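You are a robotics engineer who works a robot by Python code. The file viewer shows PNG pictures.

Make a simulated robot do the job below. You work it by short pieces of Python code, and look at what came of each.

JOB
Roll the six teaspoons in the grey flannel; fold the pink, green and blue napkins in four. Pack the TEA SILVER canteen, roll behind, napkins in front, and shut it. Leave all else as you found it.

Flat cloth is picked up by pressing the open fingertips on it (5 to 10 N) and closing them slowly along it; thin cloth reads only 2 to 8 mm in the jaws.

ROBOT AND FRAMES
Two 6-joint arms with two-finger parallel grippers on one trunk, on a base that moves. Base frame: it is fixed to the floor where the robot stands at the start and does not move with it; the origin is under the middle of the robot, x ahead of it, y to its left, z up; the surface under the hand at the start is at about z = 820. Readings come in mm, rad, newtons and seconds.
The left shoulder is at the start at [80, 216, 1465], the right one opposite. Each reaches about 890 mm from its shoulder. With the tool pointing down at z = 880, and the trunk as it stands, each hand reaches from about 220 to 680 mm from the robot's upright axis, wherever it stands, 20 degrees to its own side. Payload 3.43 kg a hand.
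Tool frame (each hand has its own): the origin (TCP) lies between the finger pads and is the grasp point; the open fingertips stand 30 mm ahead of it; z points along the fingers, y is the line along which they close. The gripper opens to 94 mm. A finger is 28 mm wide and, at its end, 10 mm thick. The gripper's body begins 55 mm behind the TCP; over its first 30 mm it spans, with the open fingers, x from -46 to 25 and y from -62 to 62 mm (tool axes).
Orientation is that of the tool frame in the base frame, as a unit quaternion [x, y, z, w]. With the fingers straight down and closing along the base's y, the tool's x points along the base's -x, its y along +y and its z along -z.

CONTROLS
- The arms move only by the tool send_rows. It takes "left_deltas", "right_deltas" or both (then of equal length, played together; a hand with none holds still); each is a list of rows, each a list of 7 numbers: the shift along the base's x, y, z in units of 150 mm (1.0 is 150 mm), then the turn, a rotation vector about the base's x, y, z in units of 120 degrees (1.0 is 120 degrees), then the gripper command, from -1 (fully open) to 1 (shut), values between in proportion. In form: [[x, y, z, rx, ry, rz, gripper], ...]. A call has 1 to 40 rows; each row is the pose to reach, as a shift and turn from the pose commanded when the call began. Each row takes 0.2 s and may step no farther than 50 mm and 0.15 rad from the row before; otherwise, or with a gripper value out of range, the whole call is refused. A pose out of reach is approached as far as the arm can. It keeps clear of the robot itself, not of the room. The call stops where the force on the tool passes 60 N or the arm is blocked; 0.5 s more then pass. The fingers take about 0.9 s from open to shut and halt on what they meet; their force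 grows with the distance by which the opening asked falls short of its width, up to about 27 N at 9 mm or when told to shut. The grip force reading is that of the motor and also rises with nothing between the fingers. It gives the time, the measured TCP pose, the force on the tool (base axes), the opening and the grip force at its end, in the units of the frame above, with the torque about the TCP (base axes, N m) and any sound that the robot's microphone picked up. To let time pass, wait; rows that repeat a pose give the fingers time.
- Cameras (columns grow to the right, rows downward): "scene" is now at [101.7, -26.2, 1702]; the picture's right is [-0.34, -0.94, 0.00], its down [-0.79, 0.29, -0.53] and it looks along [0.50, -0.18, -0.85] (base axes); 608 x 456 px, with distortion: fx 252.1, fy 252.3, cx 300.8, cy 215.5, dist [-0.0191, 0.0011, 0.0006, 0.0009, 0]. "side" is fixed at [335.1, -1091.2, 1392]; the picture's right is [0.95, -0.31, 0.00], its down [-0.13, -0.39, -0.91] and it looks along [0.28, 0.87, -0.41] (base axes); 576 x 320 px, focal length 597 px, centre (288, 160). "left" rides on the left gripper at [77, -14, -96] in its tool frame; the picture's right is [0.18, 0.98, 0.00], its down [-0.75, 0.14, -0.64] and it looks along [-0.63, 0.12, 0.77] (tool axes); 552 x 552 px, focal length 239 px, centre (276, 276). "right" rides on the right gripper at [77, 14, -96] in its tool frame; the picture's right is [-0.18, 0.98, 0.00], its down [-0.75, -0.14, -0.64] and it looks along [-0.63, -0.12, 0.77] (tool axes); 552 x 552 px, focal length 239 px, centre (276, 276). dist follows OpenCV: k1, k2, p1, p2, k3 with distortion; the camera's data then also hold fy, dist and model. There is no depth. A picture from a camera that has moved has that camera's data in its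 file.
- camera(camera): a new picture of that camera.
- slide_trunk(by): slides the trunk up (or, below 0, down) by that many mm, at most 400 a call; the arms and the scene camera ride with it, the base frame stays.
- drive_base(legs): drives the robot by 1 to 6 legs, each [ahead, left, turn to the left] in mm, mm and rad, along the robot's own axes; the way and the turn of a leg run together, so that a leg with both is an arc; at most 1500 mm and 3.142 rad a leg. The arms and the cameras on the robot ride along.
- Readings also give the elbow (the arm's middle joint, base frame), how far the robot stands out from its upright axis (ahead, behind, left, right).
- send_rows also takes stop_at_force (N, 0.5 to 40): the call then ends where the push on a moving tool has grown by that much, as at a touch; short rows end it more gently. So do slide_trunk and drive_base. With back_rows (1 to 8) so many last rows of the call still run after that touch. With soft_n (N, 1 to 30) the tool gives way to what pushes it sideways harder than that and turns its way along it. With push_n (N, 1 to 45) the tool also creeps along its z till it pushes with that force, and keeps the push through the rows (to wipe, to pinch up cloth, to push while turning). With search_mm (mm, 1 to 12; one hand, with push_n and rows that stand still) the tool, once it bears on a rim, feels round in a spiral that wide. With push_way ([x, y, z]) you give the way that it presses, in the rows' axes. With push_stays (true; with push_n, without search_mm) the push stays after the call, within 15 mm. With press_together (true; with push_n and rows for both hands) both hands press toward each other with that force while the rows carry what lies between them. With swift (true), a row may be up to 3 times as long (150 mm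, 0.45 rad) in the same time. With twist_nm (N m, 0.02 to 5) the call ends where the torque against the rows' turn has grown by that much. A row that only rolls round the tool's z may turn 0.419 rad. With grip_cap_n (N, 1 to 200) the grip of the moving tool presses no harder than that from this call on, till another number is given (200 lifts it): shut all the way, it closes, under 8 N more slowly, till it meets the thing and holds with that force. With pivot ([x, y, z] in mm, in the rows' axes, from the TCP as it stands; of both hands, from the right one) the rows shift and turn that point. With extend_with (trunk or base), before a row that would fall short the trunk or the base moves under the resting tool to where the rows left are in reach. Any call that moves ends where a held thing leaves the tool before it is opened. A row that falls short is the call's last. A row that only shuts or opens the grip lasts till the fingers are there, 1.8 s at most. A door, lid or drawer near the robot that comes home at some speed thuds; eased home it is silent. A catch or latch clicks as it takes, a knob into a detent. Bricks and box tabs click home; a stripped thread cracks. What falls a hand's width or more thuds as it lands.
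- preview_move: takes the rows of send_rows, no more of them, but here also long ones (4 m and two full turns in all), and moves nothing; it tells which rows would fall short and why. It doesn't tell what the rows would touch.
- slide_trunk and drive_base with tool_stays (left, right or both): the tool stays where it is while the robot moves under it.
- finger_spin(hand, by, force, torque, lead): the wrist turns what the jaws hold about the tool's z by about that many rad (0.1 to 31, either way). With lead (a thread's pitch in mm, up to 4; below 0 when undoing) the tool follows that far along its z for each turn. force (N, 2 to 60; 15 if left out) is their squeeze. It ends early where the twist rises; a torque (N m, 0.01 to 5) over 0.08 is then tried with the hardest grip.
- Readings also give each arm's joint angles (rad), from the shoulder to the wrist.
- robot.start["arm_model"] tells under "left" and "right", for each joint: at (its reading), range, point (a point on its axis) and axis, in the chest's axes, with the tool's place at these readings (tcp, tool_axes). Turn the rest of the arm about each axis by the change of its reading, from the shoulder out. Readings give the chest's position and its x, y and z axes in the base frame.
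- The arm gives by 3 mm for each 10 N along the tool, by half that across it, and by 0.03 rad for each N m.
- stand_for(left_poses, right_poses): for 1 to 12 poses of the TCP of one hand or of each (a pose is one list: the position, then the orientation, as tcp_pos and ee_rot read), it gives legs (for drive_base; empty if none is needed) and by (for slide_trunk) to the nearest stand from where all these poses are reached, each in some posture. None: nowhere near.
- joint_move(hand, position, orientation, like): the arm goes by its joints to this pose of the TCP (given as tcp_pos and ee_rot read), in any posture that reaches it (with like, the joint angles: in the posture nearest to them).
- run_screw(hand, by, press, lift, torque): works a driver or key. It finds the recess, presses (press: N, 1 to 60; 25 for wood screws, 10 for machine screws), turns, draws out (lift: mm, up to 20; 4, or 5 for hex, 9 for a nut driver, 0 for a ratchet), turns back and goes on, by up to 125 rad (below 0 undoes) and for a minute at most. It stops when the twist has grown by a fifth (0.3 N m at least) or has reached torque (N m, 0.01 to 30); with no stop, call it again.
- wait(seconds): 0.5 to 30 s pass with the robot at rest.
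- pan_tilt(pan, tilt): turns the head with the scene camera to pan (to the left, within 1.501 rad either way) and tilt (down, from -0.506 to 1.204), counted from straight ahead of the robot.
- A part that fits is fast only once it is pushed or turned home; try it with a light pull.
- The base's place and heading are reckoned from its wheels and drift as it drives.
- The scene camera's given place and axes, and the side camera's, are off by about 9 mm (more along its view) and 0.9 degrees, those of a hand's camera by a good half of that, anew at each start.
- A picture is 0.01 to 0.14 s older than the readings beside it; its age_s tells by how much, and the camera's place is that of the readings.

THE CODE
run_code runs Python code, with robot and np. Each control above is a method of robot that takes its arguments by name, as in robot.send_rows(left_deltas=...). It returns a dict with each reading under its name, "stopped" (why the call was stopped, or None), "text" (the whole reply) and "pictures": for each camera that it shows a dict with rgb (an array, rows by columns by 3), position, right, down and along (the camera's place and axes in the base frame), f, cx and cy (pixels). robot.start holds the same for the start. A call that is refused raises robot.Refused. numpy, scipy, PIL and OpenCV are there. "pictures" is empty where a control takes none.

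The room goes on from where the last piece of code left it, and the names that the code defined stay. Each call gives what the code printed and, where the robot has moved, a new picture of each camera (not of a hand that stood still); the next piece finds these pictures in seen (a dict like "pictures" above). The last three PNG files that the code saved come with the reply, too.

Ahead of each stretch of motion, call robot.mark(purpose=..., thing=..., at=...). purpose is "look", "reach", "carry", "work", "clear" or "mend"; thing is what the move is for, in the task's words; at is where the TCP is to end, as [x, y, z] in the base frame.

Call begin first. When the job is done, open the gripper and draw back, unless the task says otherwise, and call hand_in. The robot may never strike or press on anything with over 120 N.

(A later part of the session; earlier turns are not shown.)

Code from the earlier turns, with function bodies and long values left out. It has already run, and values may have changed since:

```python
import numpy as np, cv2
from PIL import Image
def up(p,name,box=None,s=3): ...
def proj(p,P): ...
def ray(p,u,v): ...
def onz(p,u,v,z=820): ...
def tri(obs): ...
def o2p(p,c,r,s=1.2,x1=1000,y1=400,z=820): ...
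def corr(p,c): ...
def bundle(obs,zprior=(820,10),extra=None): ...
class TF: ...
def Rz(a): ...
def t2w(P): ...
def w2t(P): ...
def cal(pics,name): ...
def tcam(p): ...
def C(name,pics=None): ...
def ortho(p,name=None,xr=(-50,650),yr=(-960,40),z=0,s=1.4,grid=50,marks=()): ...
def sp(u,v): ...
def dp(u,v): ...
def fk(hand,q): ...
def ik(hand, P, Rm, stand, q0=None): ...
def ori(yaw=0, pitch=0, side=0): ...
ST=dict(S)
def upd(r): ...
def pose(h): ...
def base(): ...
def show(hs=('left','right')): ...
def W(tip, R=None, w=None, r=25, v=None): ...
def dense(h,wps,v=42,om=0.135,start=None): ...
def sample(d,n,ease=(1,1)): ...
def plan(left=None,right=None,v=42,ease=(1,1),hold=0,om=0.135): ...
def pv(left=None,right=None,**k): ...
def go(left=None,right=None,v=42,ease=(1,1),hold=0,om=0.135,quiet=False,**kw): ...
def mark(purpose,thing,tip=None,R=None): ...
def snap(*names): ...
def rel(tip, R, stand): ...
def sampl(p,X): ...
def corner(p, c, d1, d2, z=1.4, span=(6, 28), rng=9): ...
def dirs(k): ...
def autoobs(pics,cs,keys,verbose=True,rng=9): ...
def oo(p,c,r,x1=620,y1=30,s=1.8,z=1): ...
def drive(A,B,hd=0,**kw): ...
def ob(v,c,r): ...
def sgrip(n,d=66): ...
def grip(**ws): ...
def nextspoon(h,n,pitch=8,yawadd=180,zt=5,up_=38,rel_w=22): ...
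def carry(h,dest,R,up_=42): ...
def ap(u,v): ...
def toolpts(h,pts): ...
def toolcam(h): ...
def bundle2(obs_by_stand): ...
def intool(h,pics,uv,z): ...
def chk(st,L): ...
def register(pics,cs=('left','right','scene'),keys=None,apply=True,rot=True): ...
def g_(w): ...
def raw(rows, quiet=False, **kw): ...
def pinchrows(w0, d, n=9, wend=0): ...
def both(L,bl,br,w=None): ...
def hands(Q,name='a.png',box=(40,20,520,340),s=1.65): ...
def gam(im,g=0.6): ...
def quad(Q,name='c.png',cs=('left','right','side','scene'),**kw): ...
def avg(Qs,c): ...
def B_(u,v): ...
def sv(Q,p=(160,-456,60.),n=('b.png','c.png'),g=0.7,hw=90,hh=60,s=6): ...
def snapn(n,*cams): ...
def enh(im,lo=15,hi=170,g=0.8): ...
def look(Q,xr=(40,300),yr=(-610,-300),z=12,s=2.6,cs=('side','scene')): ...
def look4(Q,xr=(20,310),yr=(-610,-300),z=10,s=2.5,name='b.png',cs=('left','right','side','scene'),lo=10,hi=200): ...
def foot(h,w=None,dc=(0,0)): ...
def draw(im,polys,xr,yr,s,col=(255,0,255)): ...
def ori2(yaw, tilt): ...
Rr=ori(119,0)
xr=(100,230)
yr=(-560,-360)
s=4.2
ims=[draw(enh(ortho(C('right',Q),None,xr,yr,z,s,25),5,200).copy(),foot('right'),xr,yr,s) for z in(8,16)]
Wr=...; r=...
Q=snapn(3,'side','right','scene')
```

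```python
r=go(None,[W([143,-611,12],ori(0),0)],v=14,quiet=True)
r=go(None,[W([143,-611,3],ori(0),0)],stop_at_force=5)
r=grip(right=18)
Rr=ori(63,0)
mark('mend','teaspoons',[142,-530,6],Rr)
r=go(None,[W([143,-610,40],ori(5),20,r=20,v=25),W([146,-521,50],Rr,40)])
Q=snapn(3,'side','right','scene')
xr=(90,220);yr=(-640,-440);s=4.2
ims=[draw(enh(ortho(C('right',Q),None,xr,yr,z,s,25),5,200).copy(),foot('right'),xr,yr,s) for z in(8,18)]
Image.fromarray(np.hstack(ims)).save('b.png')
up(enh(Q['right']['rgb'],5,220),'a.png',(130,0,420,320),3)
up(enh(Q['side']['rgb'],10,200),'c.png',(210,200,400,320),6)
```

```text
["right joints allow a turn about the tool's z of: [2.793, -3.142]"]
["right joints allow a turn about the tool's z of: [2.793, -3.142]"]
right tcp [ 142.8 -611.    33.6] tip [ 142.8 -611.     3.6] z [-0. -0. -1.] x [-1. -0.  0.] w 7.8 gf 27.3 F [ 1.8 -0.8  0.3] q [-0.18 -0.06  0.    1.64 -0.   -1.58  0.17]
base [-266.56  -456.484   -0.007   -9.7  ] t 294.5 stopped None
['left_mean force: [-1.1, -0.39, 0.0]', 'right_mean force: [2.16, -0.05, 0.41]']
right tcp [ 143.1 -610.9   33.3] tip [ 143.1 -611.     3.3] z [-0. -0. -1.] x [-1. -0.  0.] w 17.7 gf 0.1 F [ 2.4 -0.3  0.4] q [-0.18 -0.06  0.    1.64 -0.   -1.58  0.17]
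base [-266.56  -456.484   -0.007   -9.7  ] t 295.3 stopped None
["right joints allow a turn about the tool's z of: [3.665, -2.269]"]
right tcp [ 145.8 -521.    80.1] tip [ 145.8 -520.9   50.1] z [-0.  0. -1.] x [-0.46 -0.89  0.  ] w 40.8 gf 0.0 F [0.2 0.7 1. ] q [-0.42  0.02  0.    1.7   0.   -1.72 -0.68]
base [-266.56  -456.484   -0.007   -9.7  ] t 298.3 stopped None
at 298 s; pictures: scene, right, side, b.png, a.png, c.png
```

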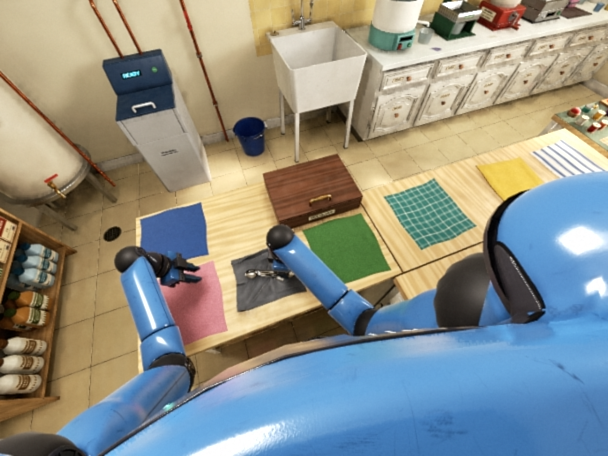

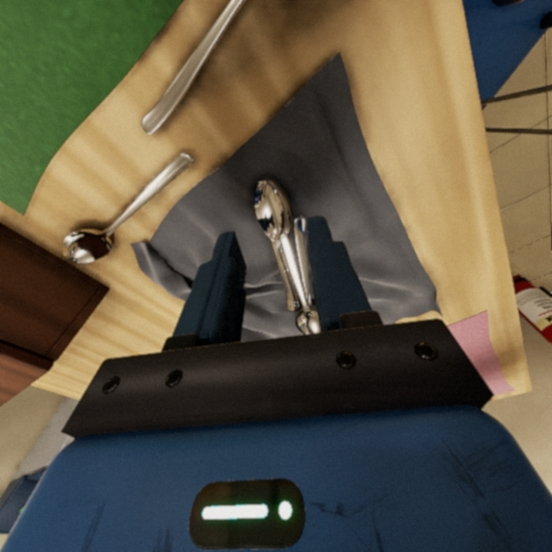

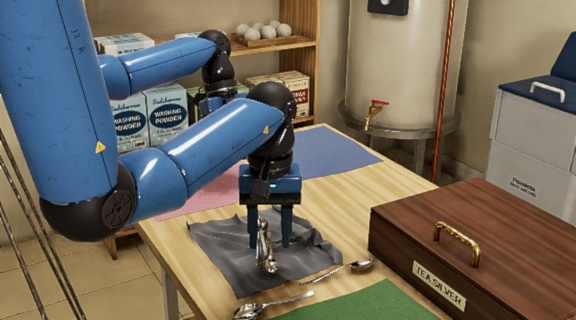

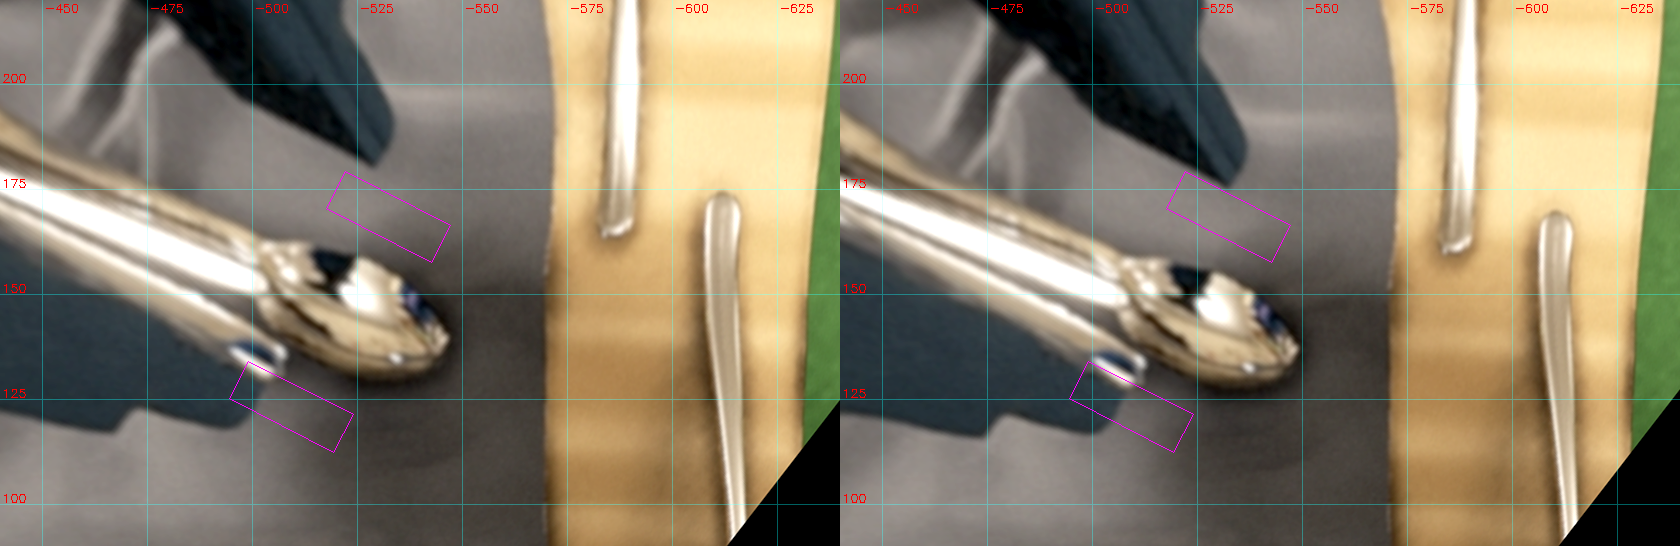

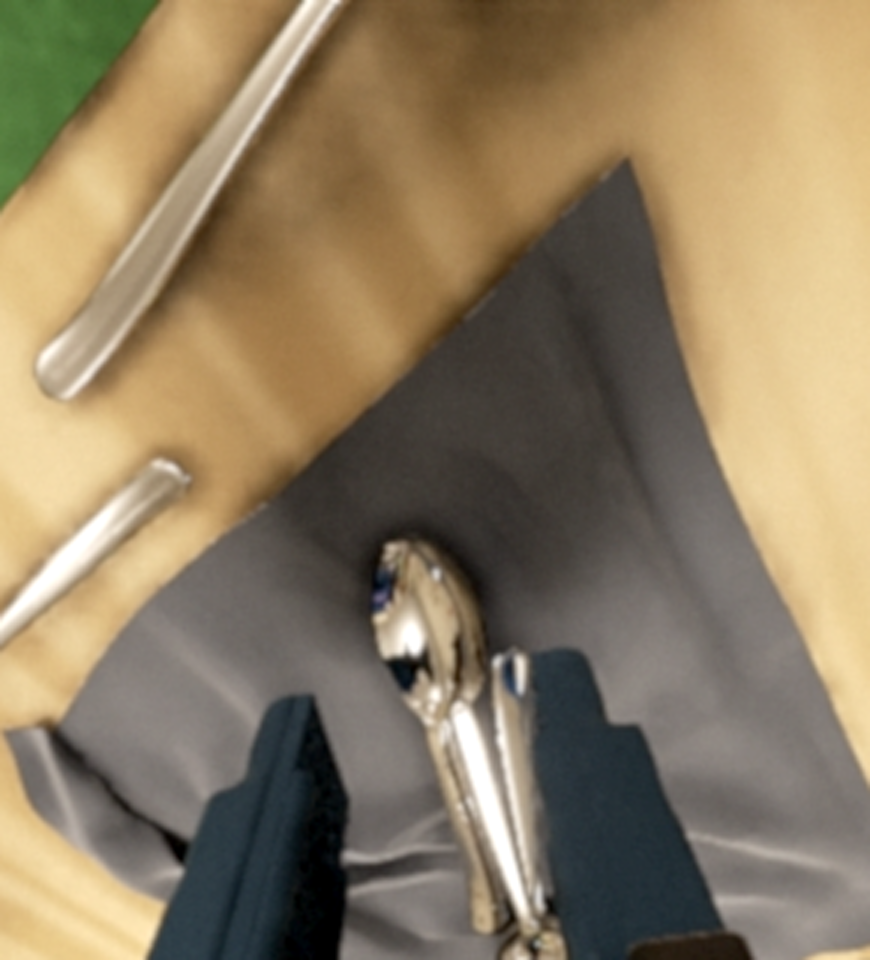

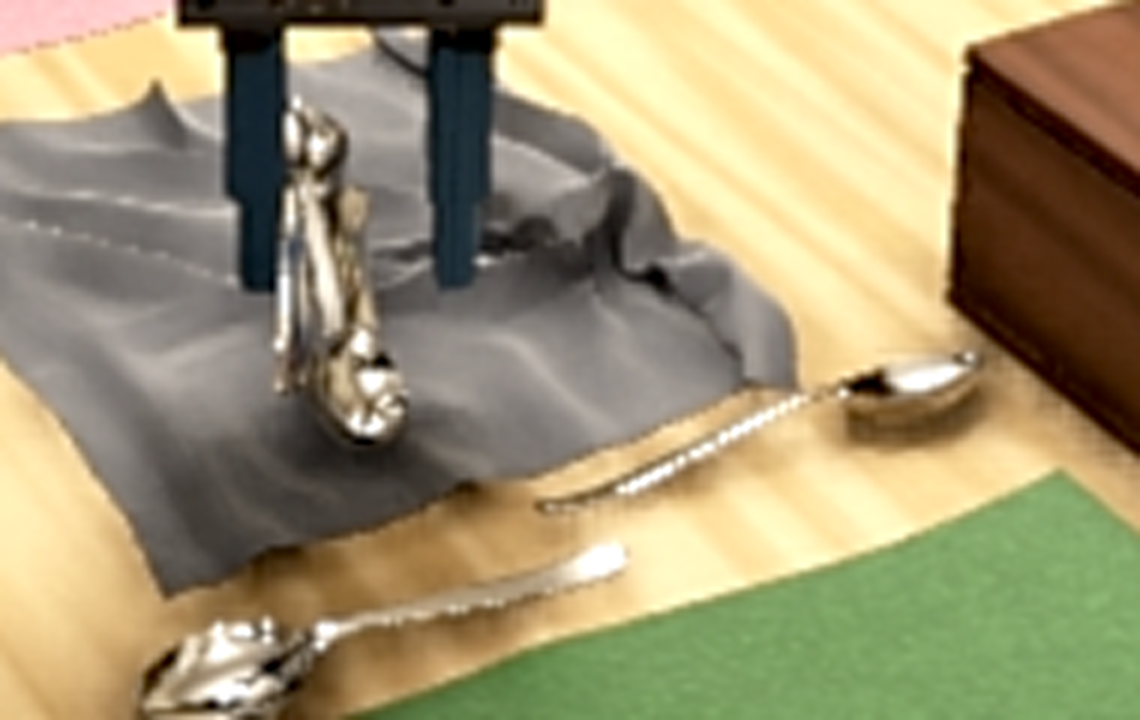

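```python
r=go(None,[W([143,-529,30],Rr,38,r=12),W([143,-529,6],Rr,38,v=18)],quiet=True)
r=grip(right=0,grip_cap_n=14)
Q=snapn(2,'side','right')
up(enh(Q['right']['rgb'],5,220),'a.png',(160,100,390,340),4)
up(enh(Q['side']['rgb'],10,200),'c.png',(210,200,330,300),8)
```

```text
["right joints allow a turn about the tool's z of: [3.665, -2.269]"]
['left_mean force: [-1.13, -0.44, -0.01]', 'right_mean force: [0.05, -0.06, 1.09]']
right tcp [ 143.3 -528.7   37.3] tip [ 143.4 -528.6    7.3] z [ 0.  0. -1.] x [-0.45 -0.89 -0.  ] w 14.8 gf 12.1 F [-0.8  0.2  3.8] q [-0.4   0.    0.    1.58  0.   -1.59 -0.7 ]
base [-266.56  -456.484   -0.007   -9.6  ] t 301.0 stopped None
at 301 s; pictures: scene, right, side, a.png, c.png
```

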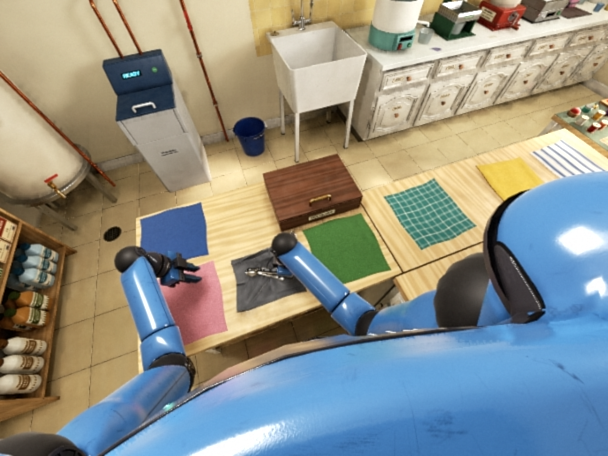

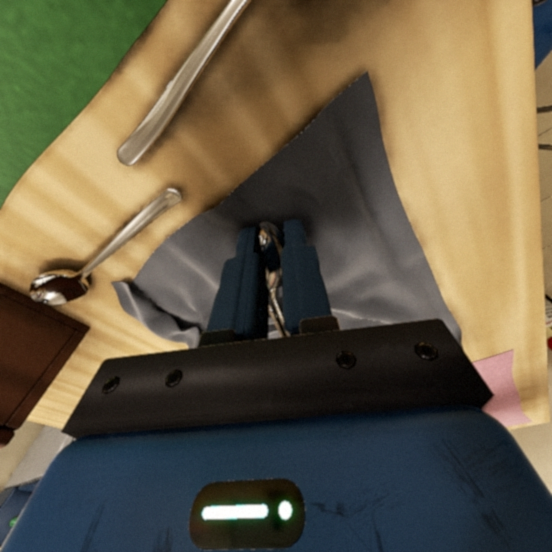

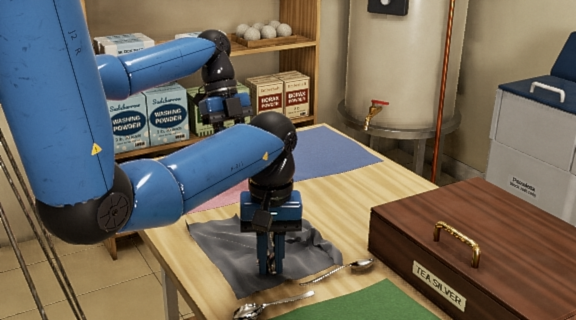

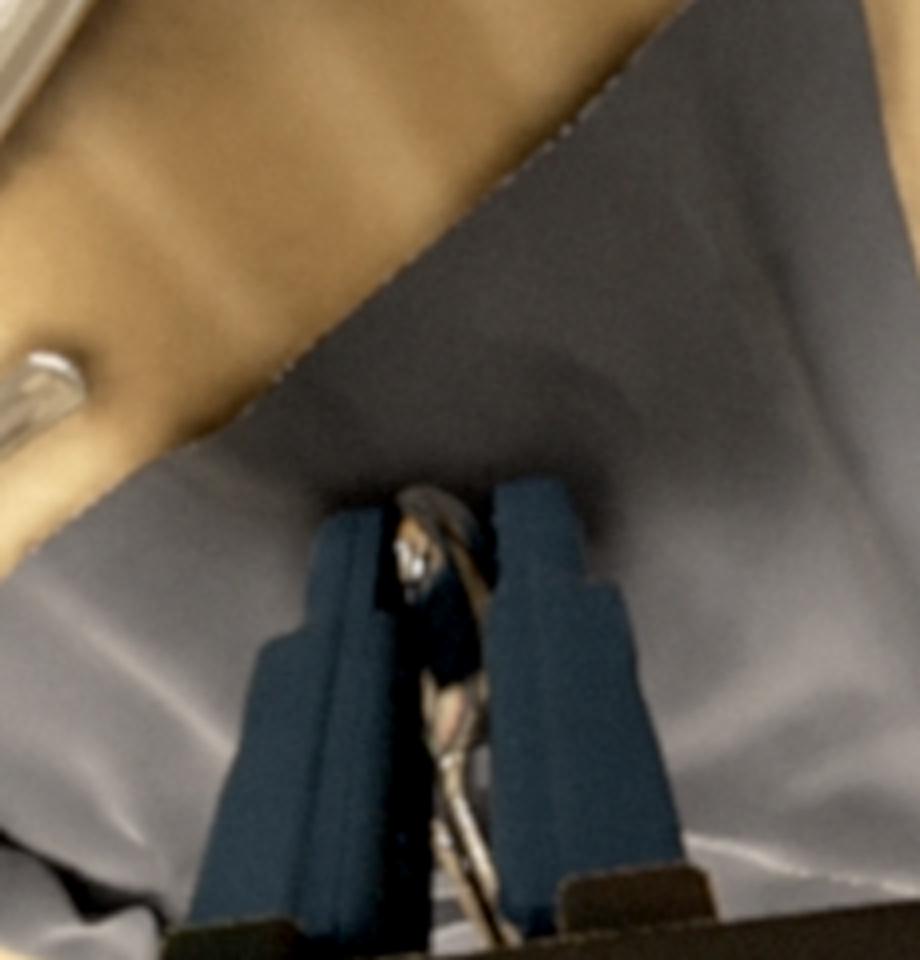

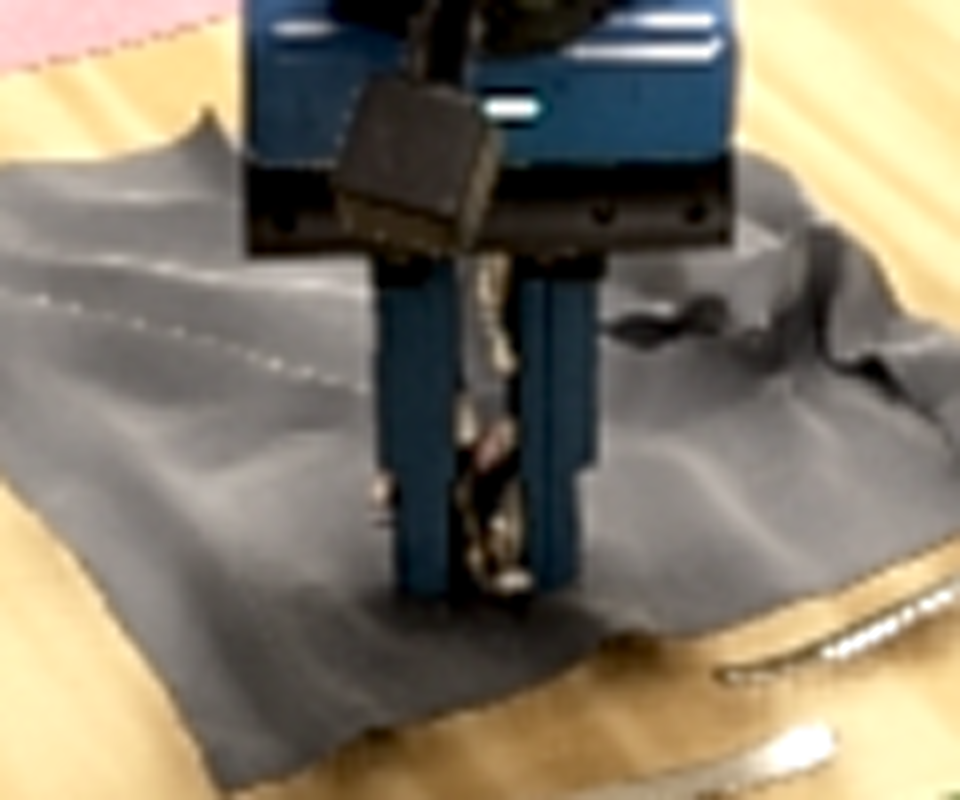

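```python
Rr=ori2(5,40)
mark('mend','teaspoons',[57,-612,25],Rr)
Wr=[W([143,-529,42],ori2(60,4),0,r=18,v=20),W([57,-610,55],Rr,0,r=18),W([57,-612,27],Rr,0,v=14)]
r=pv(None,Wr)
if 'every row' in r['text']:
    r=go(None,Wr,grip_cap_n=22)
    Q=snapn(2,'side','right','scene')
    up(enh(Q['right']['rgb'],5,220),'a.png',(160,100,400,340),4)
    up(enh(Q['side']['rgb'],10,220),'c.png',(200,220,350,320),7)
    look4(Q,xr=(10,200),yr=(-660,-540),s=4.5,z=10,cs=('right','side','scene'))
```

```text
14 rows: every row is in reach
["right joints allow a turn about the tool's z of: [2.443, -3.491]"]
right tcp [  54.9 -592.7   48.6] tip [  56.7 -611.9   25.6] z [ 0.06 -0.64 -0.77] x [-1.   -0.09 -0.  ] w 13.5 gf 26.1 F [0.4 0.9 1.2] q [-0.74 -0.12  0.    1.6  -0.57 -1.89  0.58]
base [-266.56  -456.484   -0.007   -9.7  ] t 304.0 stopped None
at 306 s; pictures: scene, right, side, a.png, c.png, b.png
```

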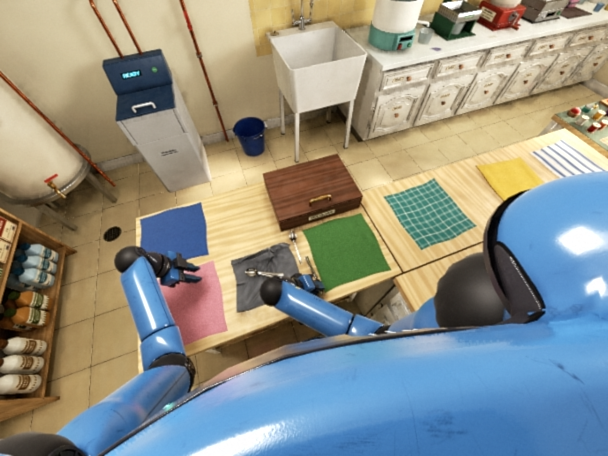

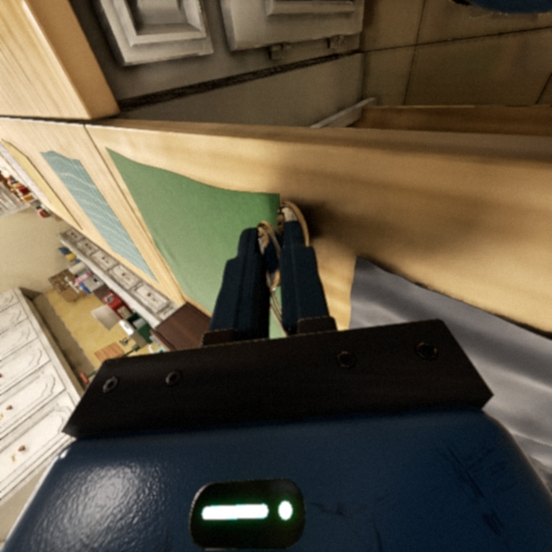

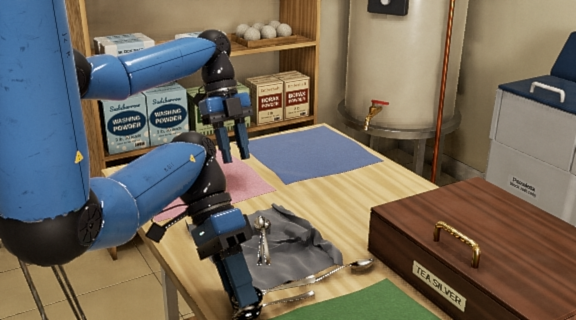

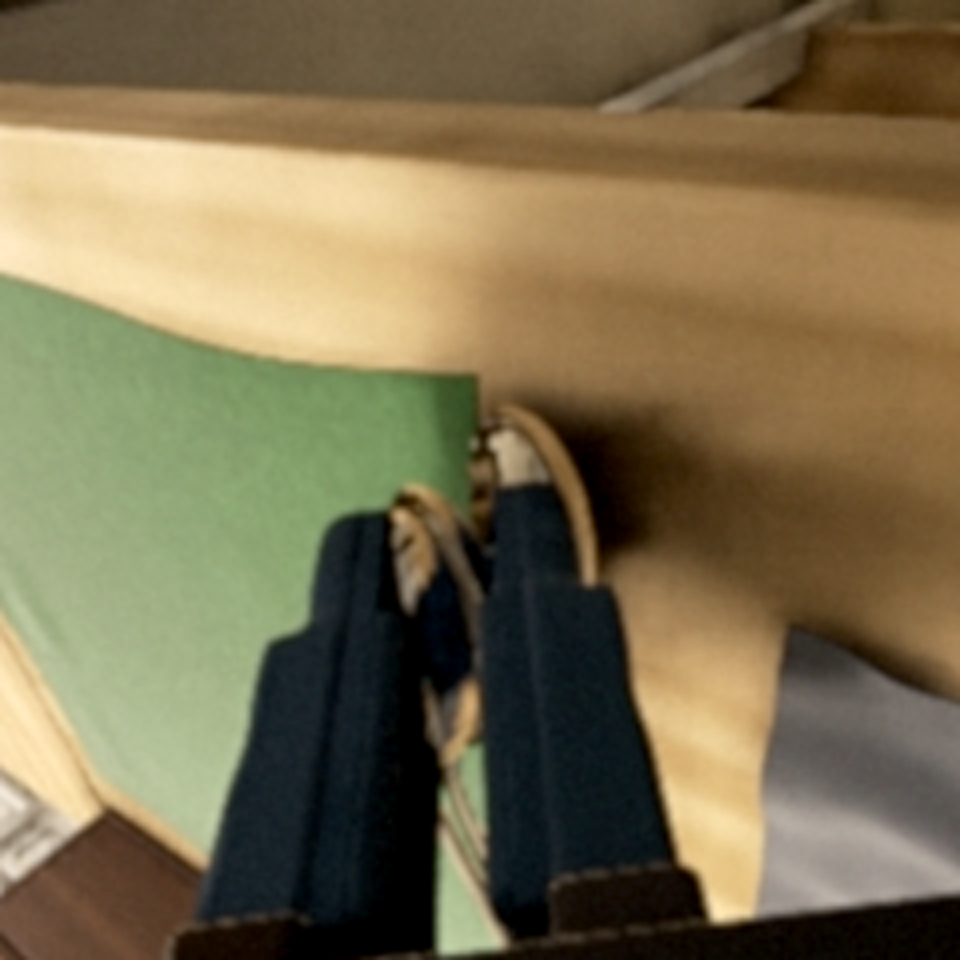

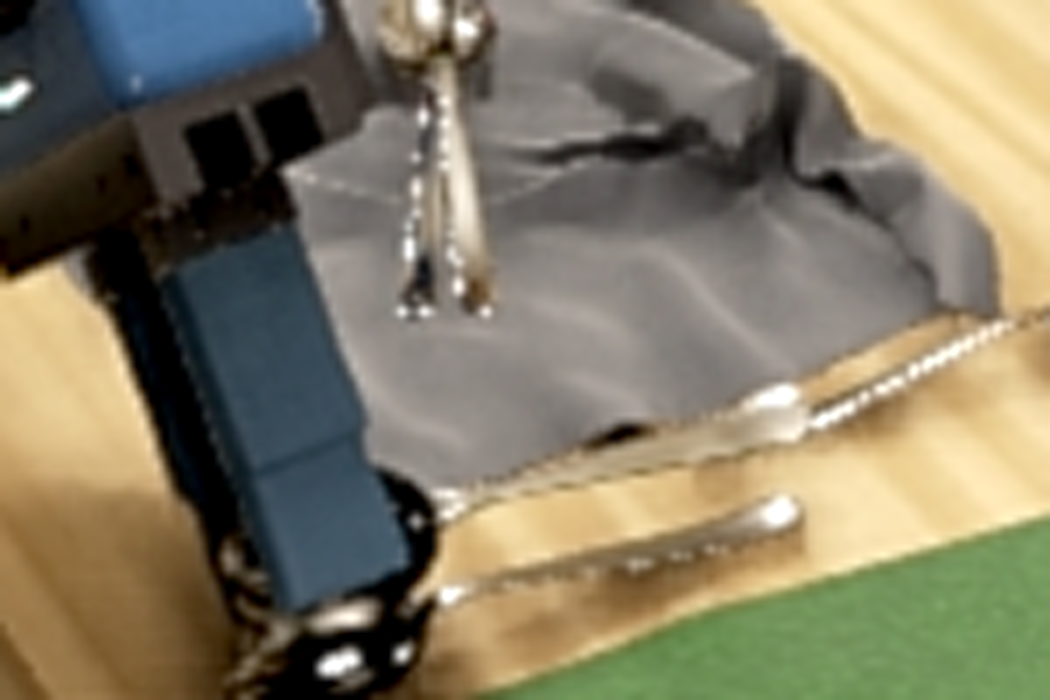

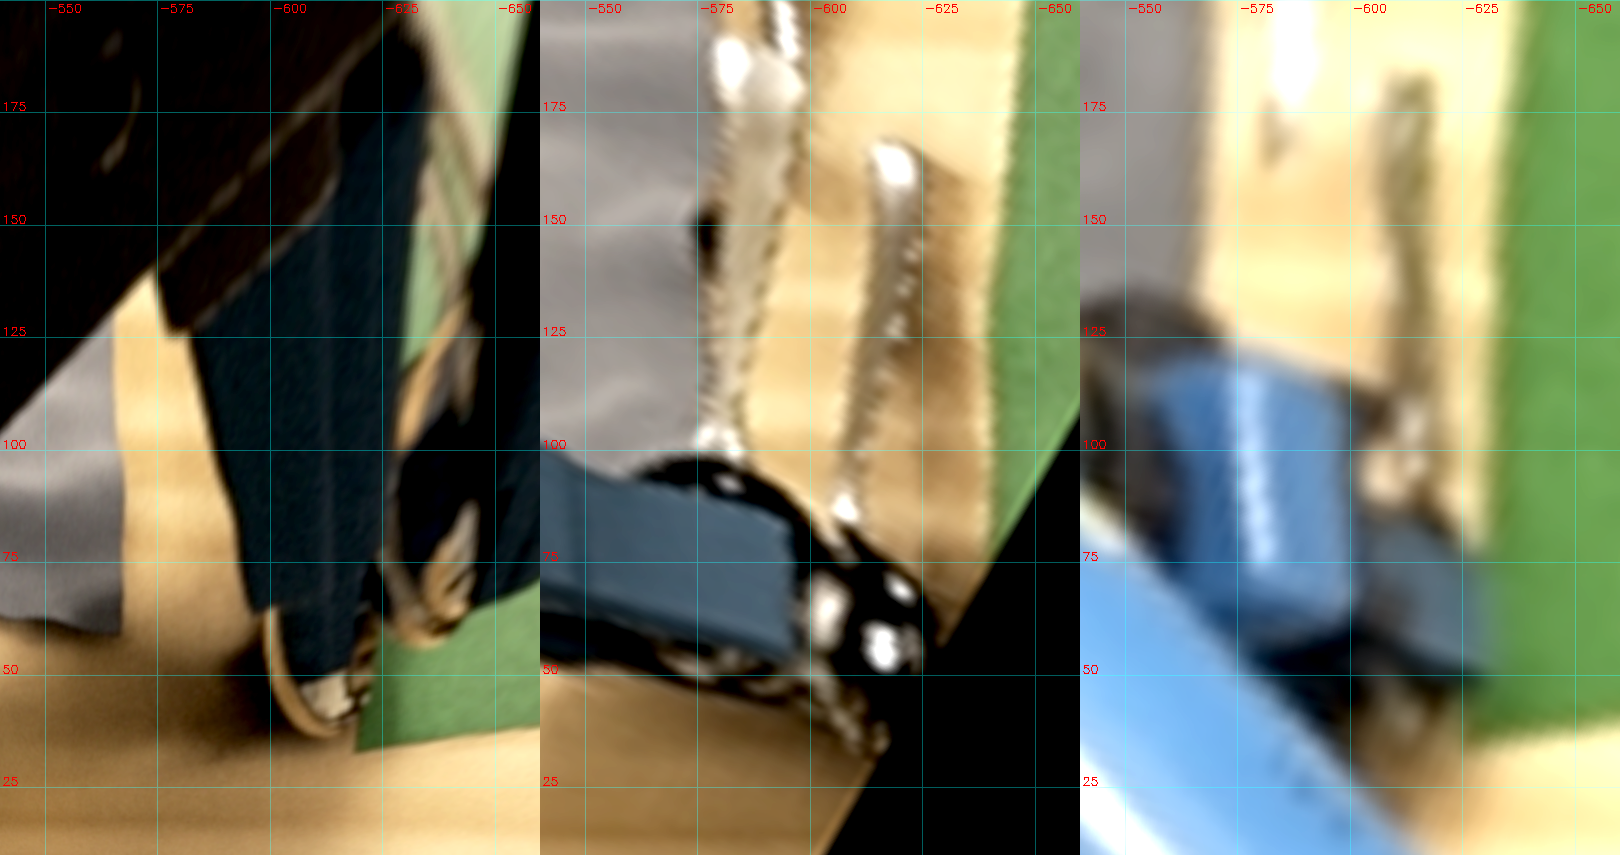

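```python
r=go(None,[W([52,-614,25],Rr,0)],v=6,quiet=True)
r=grip(right=23,grip_cap_n=200)
Rn=ori(68,0)
mark('mend','teaspoons',[174,-430,7],Rn)
r=go(None,[W([50,-590,55],ori2(8,36),23,r=20,v=18),W([120,-500,70],ori2(45,12),23,r=50),W([172,-424,52],Rn,28)])
Q=snapn(3,'side','right','scene')
xr=(100,230);yr=(-540,-350);s=4.2
ims=[draw(enh(ortho(C('right',Q),None,xr,yr,z,s,25),5,200).copy(),foot('right'),xr,yr,s) for z in(8,16)]
Image.fromarray(np.hstack(ims)).save('b.png')
up(enh(Q['right']['rgb'],5,220),'a.png',(130,0,420,320),3)
up(enh(Q['side']['rgb'],10,220),'c.png',(210,200,400,320),6)
```

```text
["right joints allow a turn about the tool's z of: [2.269, -3.491]"]
['left_mean force: [-0.8, -0.68, 0.08]', 'right_mean force: [0.24, 2.28, -0.16]']
right tcp [  50.8 -595.1   48.4] tip [  52.5 -614.5   25.5] z [ 0.06 -0.64 -0.76] x [-1.   -0.09 -0.  ] w 23.1 gf 0.0 F [0.8 1.6 0.6] q [-0.74 -0.12  0.    1.6  -0.57 -1.9   0.58]
base [-266.56  -456.484   -0.007   -9.7  ] t 309.6 stopped None
["right joints allow a turn about the tool's z of: [3.491, -2.269]"]
right tcp [ 172.2 -423.9   81.6] tip [ 172.  -424.    51.6] z [-0.01 -0.   -1.  ] x [-0.38 -0.93  0.01] w 29.1 gf 0.1 F [ 1.  -1.6 -0.9] q [-0.6   0.22  0.    1.46  0.   -1.68 -0.59]
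base [-266.56  -456.484   -0.007   -9.7  ] t 312.8 stopped None
at 313 s; pictures: scene, right, side, b.png, a.png, c.png
```

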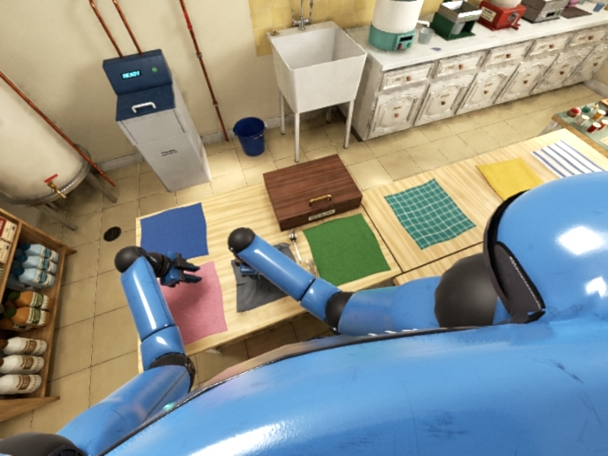

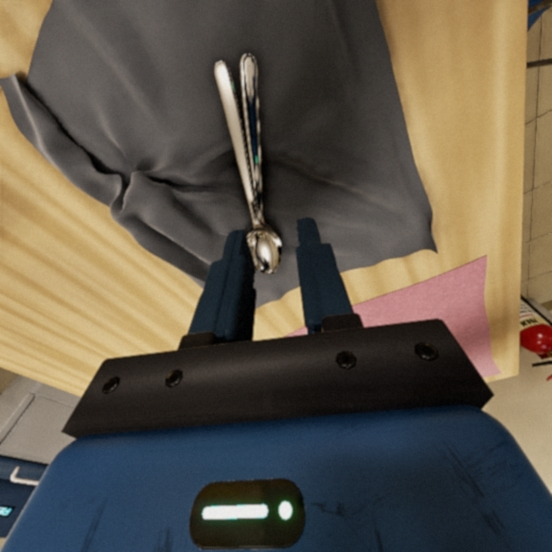

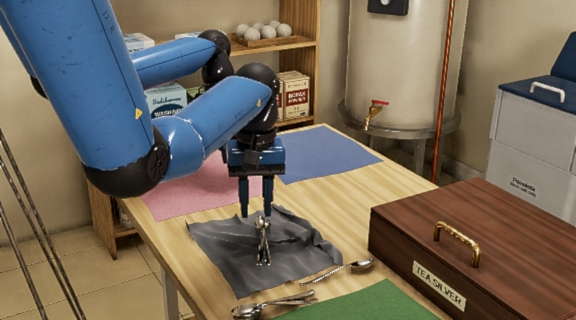

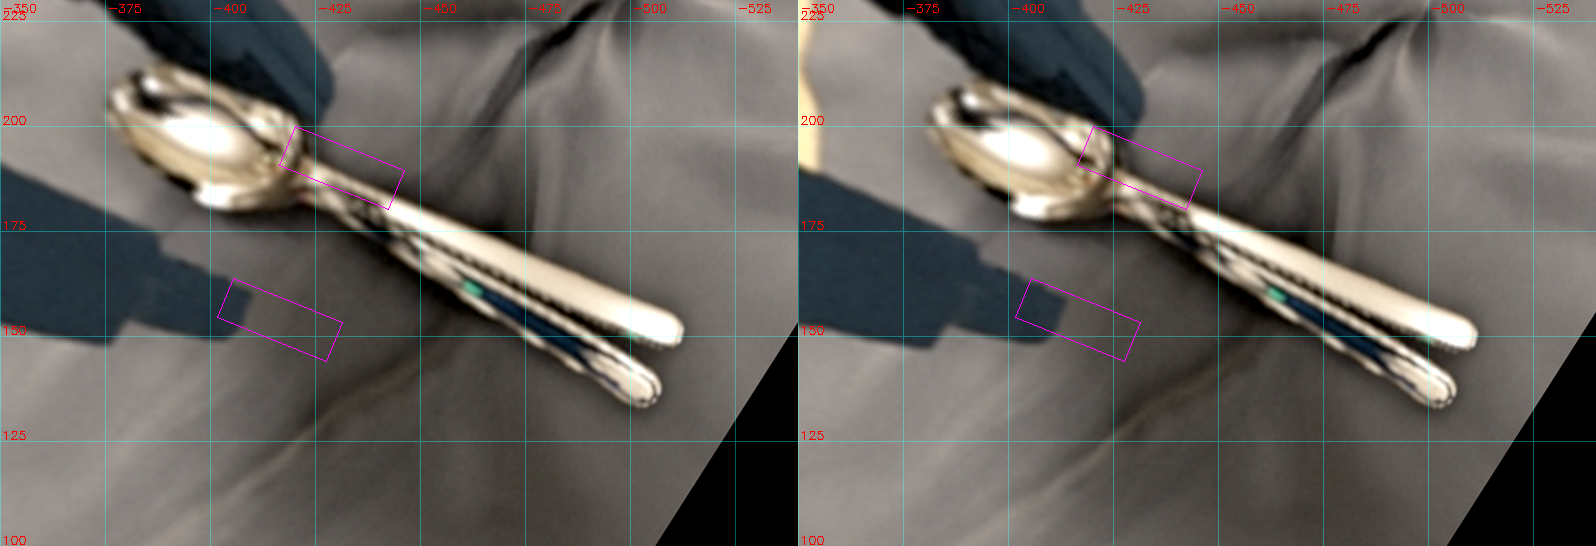

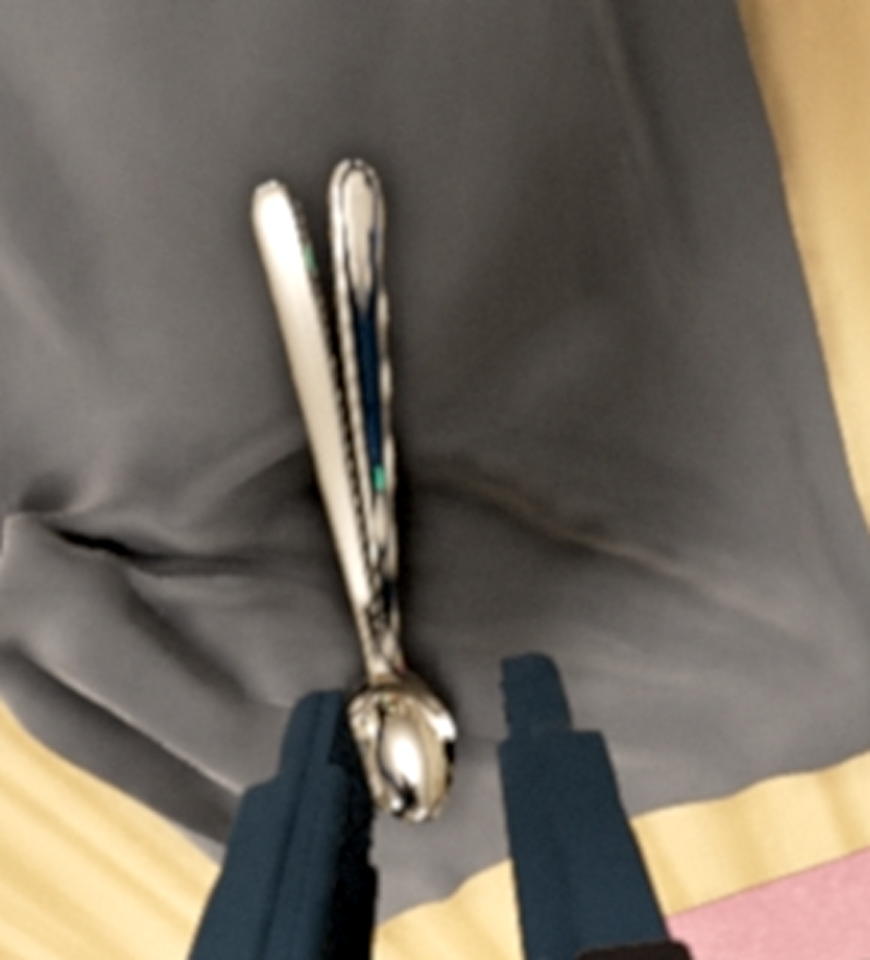

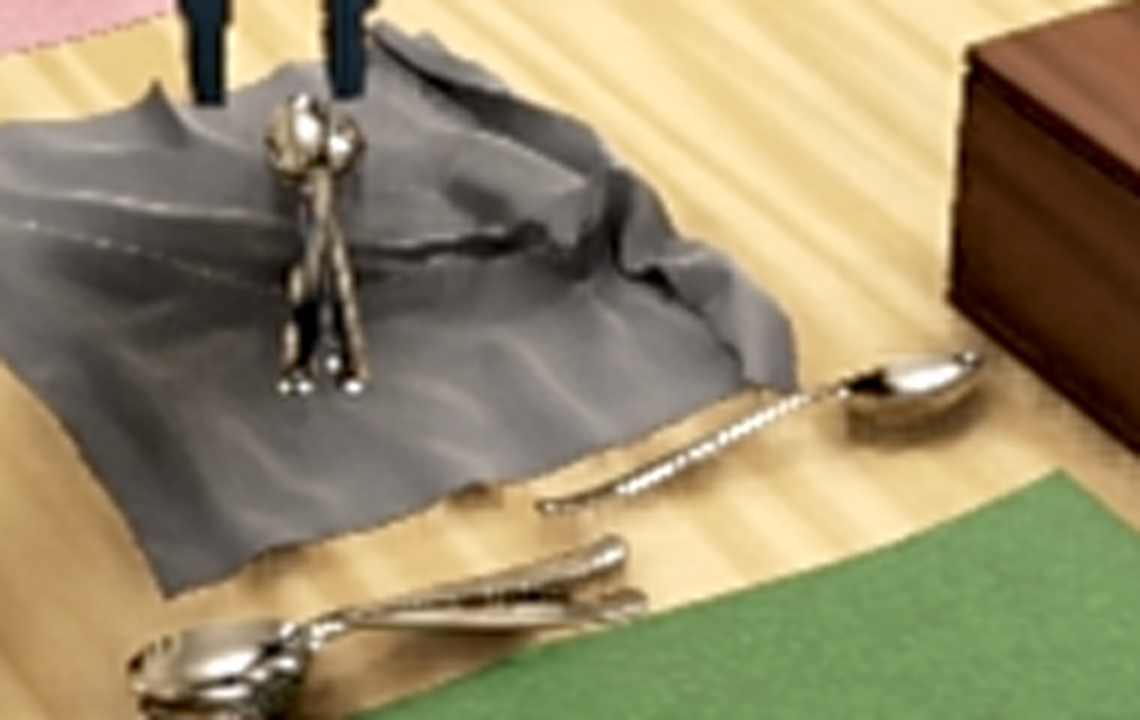

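```python
Rn=ori(63.5,0)
r=go(None,[W([177.5,-440.5,30],Rn,22,r=12),W([177.5,-440.5,7.5],Rn,22,v=18)],quiet=True)
r=grip(right=0)
if ST['right_width']>1.5:
    mark('mend','teaspoons',[237,-592,13],ori(-3))
    r=go(None,[W([178,-442,40],ori(60),0,r=18,v=20),W([215,-540,52],ori(25),0,r=40),W([237,-592,36],ori(-3),0)])
Q=snapn(3,'side','right','scene')
up(enh(Q['right']['rgb'],5,220),'a.png',(130,0,420,340),3)
up(enh(Q['side']['rgb'],10,200),'c.png',(250,200,400,300),7)
look4(Q,xr=(130,320),yr=(-650,-540),s=4.5,z=8,cs=('right','side','scene'))
```

```text
["right joints allow a turn about the tool's z of: [3.491, -2.443]"]
['left_mean force: [-0.46, -0.07, 0.0]', 'right_mean force: [2.45, 0.3, 0.91]']
right tcp [ 176.9 -440.4   37.4] tip [ 177.  -440.4    7.4] z [ 0. -0. -1.] x [-0.45 -0.9  -0.  ] w 5.2 gf 27.3 F [ 2.4 -0.2  1.2] q [-0.56  0.21  0.    1.33 -0.   -1.54 -0.55]
base [-266.56  -456.484   -0.007   -9.7  ] t 314.6 stopped None
["right joints allow a turn about the tool's z of: [2.618, -3.142]"]
right tcp [ 237.2 -592.3   66.6] tip [ 237.4 -592.2   36.6] z [ 0.01  0.   -1.  ] x [-1.    0.06 -0.01] w 5.2 gf 26.6 F [ 0.8  0.1 -0.5] q [-0.18  0.2   0.    1.44  0.   -1.63  0.23]
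base [-266.56  -456.484   -0.007   -9.7  ] t 317.4 stopped None
at 317 s; pictures: scene, right, side, a.png, c.png, b.png
```

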